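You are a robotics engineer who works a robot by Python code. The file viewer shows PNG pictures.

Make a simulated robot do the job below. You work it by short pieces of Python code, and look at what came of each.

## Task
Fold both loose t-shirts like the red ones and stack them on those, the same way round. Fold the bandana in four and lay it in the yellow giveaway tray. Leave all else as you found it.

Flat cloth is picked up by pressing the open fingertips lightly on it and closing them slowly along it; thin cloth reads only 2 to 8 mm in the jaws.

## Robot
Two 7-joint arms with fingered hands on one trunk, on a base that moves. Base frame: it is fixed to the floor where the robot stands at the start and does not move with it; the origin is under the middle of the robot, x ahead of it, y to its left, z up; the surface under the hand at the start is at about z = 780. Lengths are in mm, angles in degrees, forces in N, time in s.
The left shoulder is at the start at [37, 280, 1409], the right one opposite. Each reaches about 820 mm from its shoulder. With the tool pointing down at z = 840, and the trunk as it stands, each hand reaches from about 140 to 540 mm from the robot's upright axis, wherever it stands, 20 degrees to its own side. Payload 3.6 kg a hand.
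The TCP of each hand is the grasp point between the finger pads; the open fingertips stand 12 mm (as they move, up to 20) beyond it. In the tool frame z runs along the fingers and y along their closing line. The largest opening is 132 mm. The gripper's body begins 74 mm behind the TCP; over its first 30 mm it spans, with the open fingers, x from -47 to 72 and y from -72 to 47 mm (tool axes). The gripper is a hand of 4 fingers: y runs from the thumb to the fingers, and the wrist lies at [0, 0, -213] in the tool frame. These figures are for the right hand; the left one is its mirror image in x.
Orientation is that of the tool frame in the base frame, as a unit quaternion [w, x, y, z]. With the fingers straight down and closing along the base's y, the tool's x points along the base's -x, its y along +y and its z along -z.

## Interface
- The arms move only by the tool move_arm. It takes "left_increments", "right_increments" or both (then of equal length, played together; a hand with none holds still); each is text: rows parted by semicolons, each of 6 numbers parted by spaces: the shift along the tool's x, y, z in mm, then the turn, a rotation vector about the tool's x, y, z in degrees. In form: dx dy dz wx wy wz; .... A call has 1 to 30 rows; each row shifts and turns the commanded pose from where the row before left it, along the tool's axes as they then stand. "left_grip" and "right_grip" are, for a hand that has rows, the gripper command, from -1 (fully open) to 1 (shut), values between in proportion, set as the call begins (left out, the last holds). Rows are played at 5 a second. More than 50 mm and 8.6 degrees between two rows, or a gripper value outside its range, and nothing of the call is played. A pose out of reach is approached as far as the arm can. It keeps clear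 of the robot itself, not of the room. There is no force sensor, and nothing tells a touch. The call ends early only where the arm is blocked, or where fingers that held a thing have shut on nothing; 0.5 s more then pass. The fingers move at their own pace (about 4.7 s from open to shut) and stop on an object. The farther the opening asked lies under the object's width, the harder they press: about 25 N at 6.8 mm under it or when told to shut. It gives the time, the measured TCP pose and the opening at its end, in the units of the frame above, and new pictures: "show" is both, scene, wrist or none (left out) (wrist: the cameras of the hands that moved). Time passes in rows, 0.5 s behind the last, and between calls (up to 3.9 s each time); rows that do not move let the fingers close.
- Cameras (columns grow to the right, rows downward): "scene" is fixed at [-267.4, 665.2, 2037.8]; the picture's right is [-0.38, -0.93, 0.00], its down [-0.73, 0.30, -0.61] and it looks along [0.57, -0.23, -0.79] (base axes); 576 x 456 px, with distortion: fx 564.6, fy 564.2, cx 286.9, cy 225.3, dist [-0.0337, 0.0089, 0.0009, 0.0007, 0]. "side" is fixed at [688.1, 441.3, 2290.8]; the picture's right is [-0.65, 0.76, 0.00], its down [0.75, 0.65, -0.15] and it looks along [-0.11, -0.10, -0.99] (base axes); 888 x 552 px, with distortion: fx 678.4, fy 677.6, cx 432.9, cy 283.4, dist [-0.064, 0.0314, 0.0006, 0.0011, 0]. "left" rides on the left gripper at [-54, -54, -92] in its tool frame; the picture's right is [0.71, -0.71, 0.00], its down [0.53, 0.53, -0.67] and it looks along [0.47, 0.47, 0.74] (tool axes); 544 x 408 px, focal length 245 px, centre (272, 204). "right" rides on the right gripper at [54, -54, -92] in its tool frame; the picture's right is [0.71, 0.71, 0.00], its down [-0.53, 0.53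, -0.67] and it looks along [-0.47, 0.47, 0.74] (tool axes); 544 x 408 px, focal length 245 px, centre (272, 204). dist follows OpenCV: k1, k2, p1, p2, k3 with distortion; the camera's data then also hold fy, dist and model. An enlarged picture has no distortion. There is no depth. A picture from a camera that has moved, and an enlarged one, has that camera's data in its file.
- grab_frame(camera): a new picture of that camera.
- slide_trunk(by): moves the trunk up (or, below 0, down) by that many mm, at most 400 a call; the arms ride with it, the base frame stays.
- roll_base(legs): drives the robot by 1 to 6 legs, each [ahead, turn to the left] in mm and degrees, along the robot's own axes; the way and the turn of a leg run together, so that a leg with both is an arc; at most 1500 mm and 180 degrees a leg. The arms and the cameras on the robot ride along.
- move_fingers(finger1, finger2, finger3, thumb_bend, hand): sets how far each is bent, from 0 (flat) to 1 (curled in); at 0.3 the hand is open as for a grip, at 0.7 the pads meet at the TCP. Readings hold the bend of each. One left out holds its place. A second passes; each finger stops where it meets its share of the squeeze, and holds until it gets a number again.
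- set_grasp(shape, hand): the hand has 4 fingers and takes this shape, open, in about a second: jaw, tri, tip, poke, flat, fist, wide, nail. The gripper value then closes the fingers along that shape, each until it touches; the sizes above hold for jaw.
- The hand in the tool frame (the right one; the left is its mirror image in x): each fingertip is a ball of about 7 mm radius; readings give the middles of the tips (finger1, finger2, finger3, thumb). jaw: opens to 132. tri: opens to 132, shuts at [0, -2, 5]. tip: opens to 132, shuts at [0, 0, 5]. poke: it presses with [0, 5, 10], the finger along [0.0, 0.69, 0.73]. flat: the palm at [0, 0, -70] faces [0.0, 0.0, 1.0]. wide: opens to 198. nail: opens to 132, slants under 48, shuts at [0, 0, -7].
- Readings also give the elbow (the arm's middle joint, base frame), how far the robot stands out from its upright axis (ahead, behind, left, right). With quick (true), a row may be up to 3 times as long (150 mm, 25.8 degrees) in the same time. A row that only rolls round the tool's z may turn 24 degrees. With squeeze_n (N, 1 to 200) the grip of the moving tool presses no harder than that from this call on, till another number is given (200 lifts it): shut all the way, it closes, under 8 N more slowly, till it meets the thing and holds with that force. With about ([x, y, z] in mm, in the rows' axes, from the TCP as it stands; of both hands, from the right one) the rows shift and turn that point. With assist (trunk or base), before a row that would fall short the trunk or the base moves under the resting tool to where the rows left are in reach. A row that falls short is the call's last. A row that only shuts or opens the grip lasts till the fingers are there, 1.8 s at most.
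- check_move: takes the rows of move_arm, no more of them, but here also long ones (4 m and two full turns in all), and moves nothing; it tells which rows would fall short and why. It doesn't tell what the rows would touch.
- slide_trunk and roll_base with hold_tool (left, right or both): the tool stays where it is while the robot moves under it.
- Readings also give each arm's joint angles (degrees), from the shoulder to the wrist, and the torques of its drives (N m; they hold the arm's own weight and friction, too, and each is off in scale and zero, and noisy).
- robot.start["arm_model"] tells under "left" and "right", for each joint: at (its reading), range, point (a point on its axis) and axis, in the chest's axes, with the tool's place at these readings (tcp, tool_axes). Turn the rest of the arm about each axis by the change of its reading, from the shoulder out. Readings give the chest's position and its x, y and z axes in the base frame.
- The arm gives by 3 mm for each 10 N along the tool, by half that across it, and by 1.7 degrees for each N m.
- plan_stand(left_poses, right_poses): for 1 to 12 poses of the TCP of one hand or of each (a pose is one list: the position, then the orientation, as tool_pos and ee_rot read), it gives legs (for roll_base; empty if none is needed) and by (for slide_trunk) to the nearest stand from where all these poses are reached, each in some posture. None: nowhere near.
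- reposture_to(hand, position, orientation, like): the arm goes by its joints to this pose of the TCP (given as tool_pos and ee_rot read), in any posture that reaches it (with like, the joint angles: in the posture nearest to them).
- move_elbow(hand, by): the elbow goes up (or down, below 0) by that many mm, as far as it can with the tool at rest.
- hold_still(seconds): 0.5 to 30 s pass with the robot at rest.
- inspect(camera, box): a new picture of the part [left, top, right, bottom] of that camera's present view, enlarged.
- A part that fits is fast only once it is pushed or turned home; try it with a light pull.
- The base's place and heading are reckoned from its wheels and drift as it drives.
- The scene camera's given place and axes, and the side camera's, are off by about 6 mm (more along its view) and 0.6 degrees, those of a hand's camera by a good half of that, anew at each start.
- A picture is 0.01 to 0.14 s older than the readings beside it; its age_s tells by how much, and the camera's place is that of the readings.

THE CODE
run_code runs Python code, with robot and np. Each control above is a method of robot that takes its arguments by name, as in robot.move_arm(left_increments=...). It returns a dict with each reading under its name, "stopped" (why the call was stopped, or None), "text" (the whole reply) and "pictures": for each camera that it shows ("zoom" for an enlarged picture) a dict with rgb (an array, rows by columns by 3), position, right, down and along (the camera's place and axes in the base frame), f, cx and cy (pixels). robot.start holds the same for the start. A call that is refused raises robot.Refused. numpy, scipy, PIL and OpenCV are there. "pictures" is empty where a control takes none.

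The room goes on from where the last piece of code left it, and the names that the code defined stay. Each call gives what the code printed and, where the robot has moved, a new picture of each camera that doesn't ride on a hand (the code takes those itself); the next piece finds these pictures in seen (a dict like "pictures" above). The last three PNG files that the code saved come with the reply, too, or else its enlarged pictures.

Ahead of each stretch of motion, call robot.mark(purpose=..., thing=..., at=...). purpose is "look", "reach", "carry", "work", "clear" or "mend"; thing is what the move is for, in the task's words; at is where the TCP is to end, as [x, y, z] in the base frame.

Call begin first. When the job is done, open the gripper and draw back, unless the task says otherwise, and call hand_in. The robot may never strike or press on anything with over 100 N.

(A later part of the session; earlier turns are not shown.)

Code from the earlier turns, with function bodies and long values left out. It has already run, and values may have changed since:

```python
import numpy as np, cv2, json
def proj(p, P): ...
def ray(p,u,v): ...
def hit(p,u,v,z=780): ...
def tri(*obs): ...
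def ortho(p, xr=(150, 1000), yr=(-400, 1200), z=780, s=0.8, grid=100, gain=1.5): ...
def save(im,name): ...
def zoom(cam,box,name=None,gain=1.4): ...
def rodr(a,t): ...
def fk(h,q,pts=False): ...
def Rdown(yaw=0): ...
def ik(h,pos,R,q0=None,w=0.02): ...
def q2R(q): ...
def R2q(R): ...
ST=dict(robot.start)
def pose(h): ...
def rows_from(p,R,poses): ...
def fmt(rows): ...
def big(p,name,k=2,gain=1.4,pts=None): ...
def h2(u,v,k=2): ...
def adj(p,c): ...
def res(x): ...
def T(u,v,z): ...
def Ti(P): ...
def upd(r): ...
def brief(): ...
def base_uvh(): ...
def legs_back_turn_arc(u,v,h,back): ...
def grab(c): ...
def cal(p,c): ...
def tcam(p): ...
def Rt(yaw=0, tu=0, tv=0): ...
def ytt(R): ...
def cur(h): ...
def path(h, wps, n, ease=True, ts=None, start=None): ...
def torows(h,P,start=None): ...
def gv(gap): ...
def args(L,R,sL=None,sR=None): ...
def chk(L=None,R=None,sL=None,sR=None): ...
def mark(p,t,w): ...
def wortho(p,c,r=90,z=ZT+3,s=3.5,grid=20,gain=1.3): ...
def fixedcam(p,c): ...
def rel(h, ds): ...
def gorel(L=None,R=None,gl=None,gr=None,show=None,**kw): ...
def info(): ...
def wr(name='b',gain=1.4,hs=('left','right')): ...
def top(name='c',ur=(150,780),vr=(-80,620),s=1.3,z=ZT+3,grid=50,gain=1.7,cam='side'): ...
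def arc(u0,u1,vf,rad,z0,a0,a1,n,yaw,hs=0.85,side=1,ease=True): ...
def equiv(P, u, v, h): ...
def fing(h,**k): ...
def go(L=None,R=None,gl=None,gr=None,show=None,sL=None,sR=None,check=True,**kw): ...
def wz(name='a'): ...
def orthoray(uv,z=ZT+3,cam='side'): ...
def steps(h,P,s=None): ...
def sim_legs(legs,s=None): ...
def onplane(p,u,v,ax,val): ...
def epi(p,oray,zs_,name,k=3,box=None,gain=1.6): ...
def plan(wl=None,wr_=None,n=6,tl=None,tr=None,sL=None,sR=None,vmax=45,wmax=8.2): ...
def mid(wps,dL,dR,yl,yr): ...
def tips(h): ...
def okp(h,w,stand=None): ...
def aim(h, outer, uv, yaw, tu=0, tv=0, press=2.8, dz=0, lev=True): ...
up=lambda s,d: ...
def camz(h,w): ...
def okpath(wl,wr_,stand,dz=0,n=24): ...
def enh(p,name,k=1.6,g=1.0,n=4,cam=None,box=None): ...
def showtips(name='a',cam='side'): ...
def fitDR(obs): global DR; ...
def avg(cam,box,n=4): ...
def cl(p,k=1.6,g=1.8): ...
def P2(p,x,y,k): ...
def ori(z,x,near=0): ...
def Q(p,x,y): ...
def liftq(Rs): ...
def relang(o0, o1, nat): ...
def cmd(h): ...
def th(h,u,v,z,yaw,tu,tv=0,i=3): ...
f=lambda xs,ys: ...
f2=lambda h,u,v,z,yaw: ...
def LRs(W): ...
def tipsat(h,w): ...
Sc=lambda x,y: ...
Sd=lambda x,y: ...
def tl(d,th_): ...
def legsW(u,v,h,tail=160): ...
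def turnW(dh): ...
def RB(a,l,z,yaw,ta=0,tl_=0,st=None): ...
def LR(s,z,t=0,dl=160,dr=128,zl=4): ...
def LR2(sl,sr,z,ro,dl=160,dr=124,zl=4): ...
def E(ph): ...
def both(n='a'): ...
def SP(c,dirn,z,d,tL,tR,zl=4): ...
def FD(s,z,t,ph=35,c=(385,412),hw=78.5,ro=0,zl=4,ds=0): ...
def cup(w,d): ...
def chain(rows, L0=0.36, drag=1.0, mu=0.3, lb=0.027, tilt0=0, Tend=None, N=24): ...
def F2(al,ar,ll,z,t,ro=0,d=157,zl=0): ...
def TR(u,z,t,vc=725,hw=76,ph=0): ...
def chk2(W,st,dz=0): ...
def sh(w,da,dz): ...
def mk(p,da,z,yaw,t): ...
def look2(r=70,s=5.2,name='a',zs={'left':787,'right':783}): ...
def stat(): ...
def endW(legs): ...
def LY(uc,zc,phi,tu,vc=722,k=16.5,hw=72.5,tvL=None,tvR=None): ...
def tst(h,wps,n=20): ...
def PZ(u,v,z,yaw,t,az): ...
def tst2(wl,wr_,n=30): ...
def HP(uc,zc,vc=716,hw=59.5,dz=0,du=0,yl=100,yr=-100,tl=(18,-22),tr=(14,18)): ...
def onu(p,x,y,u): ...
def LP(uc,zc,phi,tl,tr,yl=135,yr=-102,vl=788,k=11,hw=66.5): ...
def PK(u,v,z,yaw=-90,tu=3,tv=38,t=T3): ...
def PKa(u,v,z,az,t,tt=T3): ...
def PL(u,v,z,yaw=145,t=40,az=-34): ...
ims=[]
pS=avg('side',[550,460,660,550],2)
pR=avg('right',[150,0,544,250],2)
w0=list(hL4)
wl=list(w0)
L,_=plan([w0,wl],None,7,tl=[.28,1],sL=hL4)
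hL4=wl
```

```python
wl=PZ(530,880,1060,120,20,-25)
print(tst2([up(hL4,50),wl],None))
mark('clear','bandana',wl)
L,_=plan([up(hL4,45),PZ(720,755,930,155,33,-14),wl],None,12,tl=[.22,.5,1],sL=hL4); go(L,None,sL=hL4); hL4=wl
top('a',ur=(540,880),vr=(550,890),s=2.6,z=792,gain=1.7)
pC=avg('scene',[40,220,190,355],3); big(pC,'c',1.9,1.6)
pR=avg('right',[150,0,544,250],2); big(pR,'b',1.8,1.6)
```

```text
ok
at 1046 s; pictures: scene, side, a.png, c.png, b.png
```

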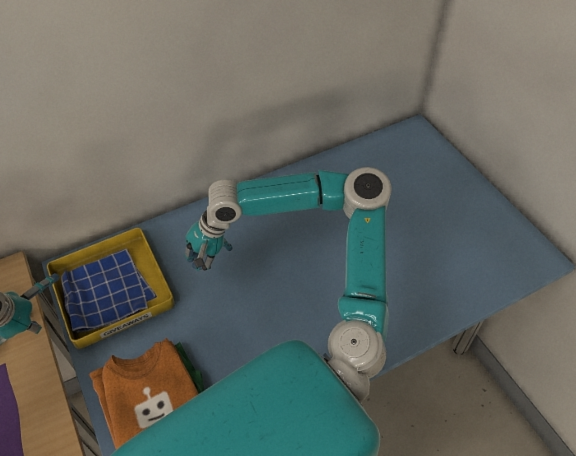

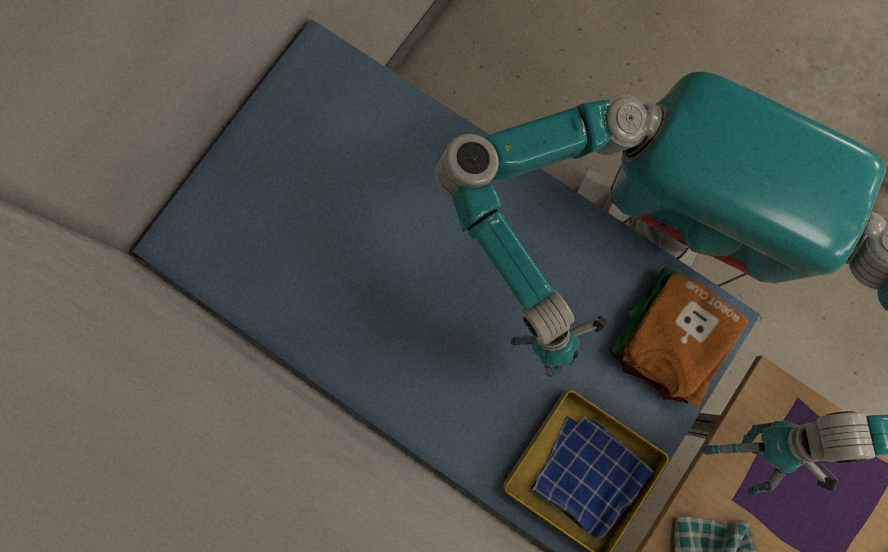

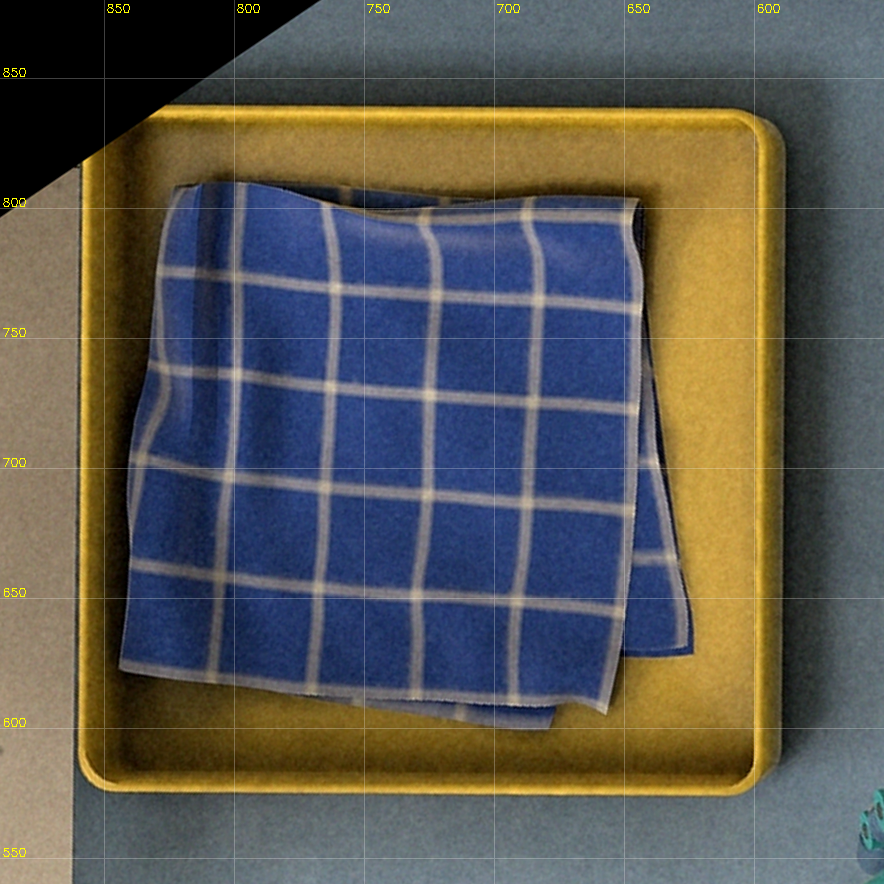

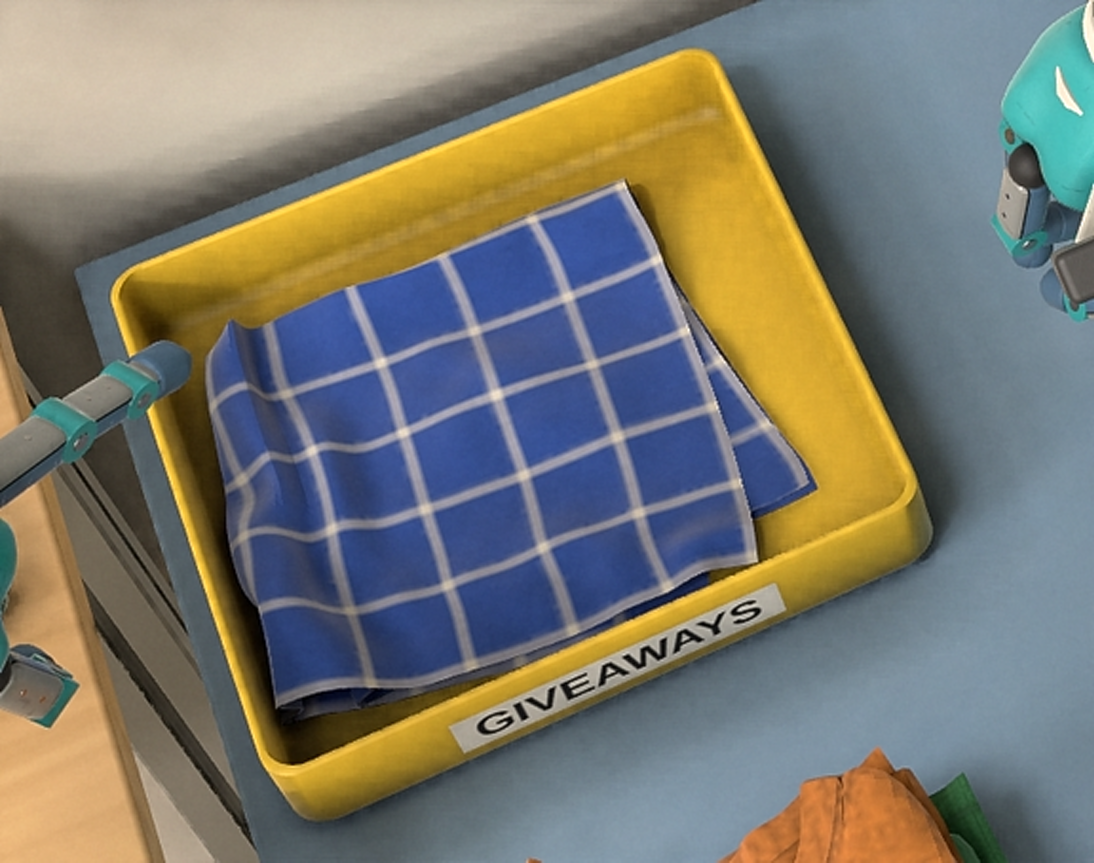

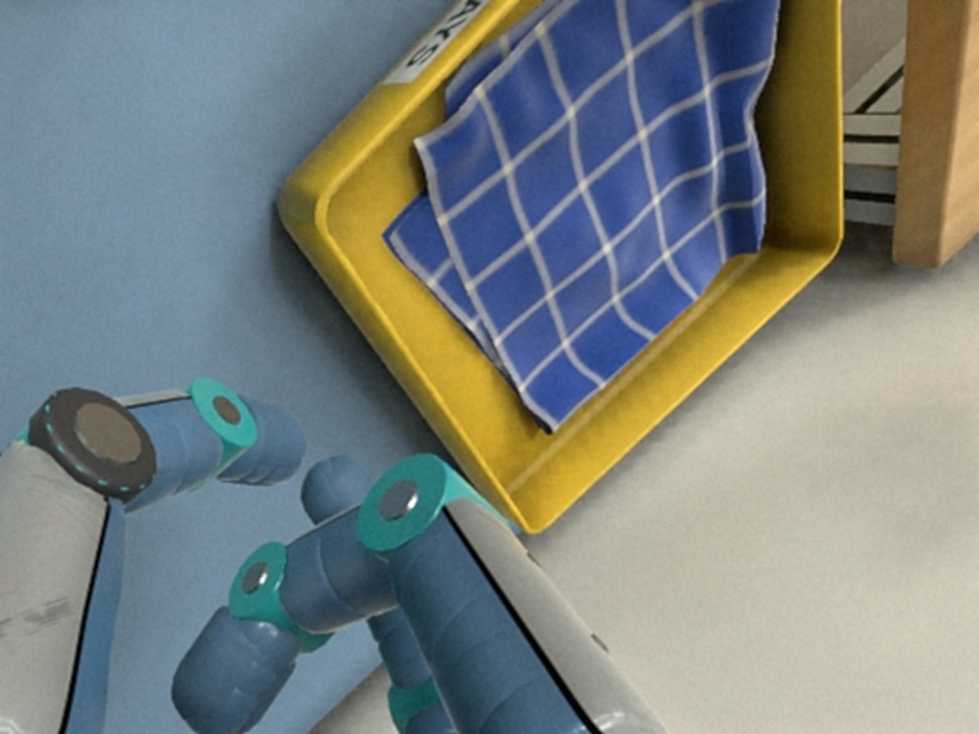

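```python
mark('clear','bandana',hL4)
for h in ('left','right'):
    r=upd(robot.set_grasp(shape='jaw',hand=h)); print(h, r.get('stopped'), ST[h+'_bend'])
print(r['text'][:1500])
im=top('final_top',ur=(150,900),vr=(-100,950),s=1.0)
```

```text
left None [0.32, 0.31, 0.29, 0.31]
right None [0.33, 0.32, 0.29, 0.32]
time: 1048.3
left_tool_pos: [443.8, 926.9, 1059.9]
left_ee_rot: [-0.025, 0.876, -0.449, 0.173]
left_finger_gap: 131.4
left_shape: jaw
left_bend: [0.3, 0.3, 0.3, 0.3]
left_fingertips: [[-72.9, 0.1, 4.0], [0.2, 72.2, 4.7], [73.3, -0.4, 5.5], [0.6, -73.7, 4.6]]
left_joint angles: [107.9, 69.7, -76.3, 106.9, 104.3, -79.1, -92.4]
left_joint torques: [7.68, 3.43, 3.86, -0.68, -0.04, 0.02, -0.14]
left_elbow: [175.0, 1157.0, 1219.0]
right_tool_pos: [506.8, 572.0, 960.3]
right_ee_rot: [-0.094, 0.624, 0.75, 0.196]
right_finger_gap: 126.6
right_shape: jaw
right_bend: [0.33, 0.32, 0.29, 0.32]
right_fingertips: [[68.5, -0.8, 6.3], [0.0, 69.2, 7.1], [-73.5, -0.2, 4.9], [-0.6, -70.2, 5.8]]
right_joint angles: [95.1, 67.3, -78.9, 108.4, 105.8, -61.4, 59.7]
right_joint torques: [12.47, 2.43, 6.17, -1.05, 0.23, 0.37, 0.03]
right_elbow: [362.0, 221.9, 1166.1]
trunk travel left (down, up): [-348.0, 328.0]
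robot x, y, heading: [0.4, 647.8, 10.4]
stands out: [560.0, 250.0, 540.0, 550.0]
chest position: [14.7, 646.6, 1071.2]
chest axes: [[0.9821, 0.1769, -0.0644], [-0.1773, 0.9842, 0.0], [0.0634, 0.0114, 0.9979]]
at 1048 s; pictures: scene, side, final_top.png
```

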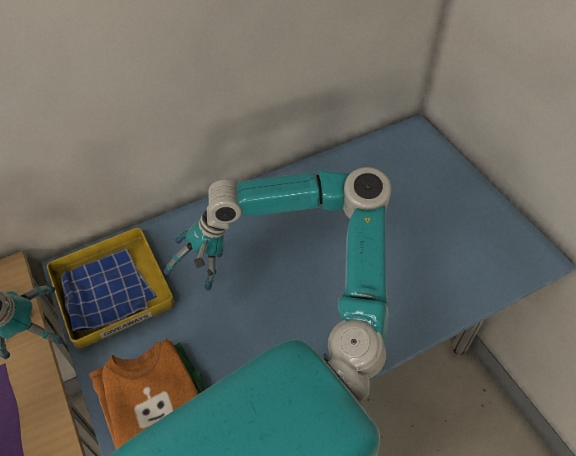

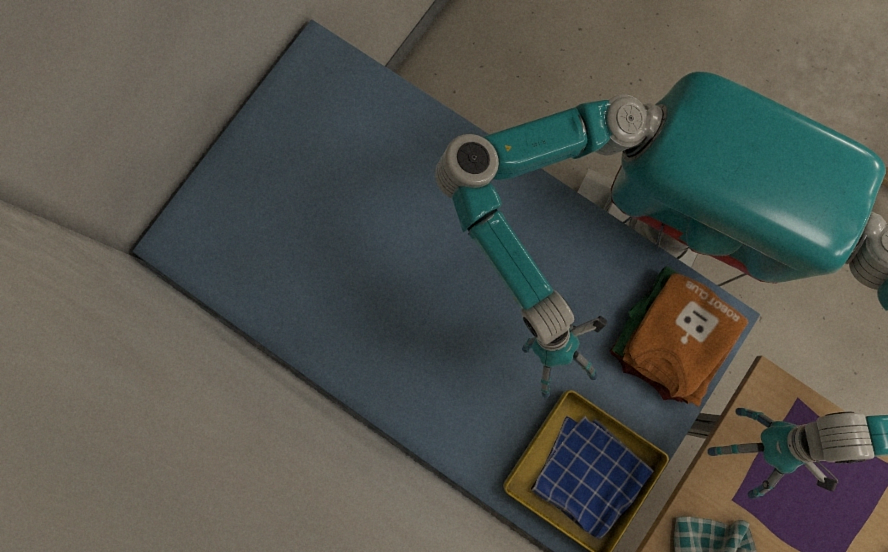

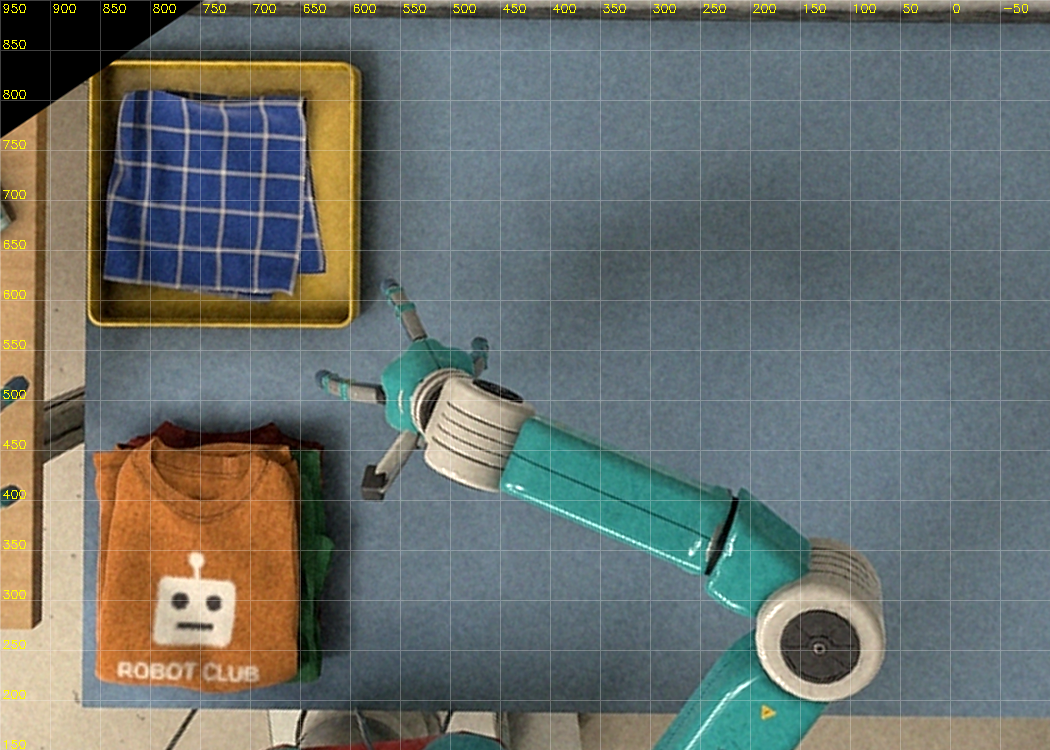

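Request:
hand_in()

```text
Handed in.
```

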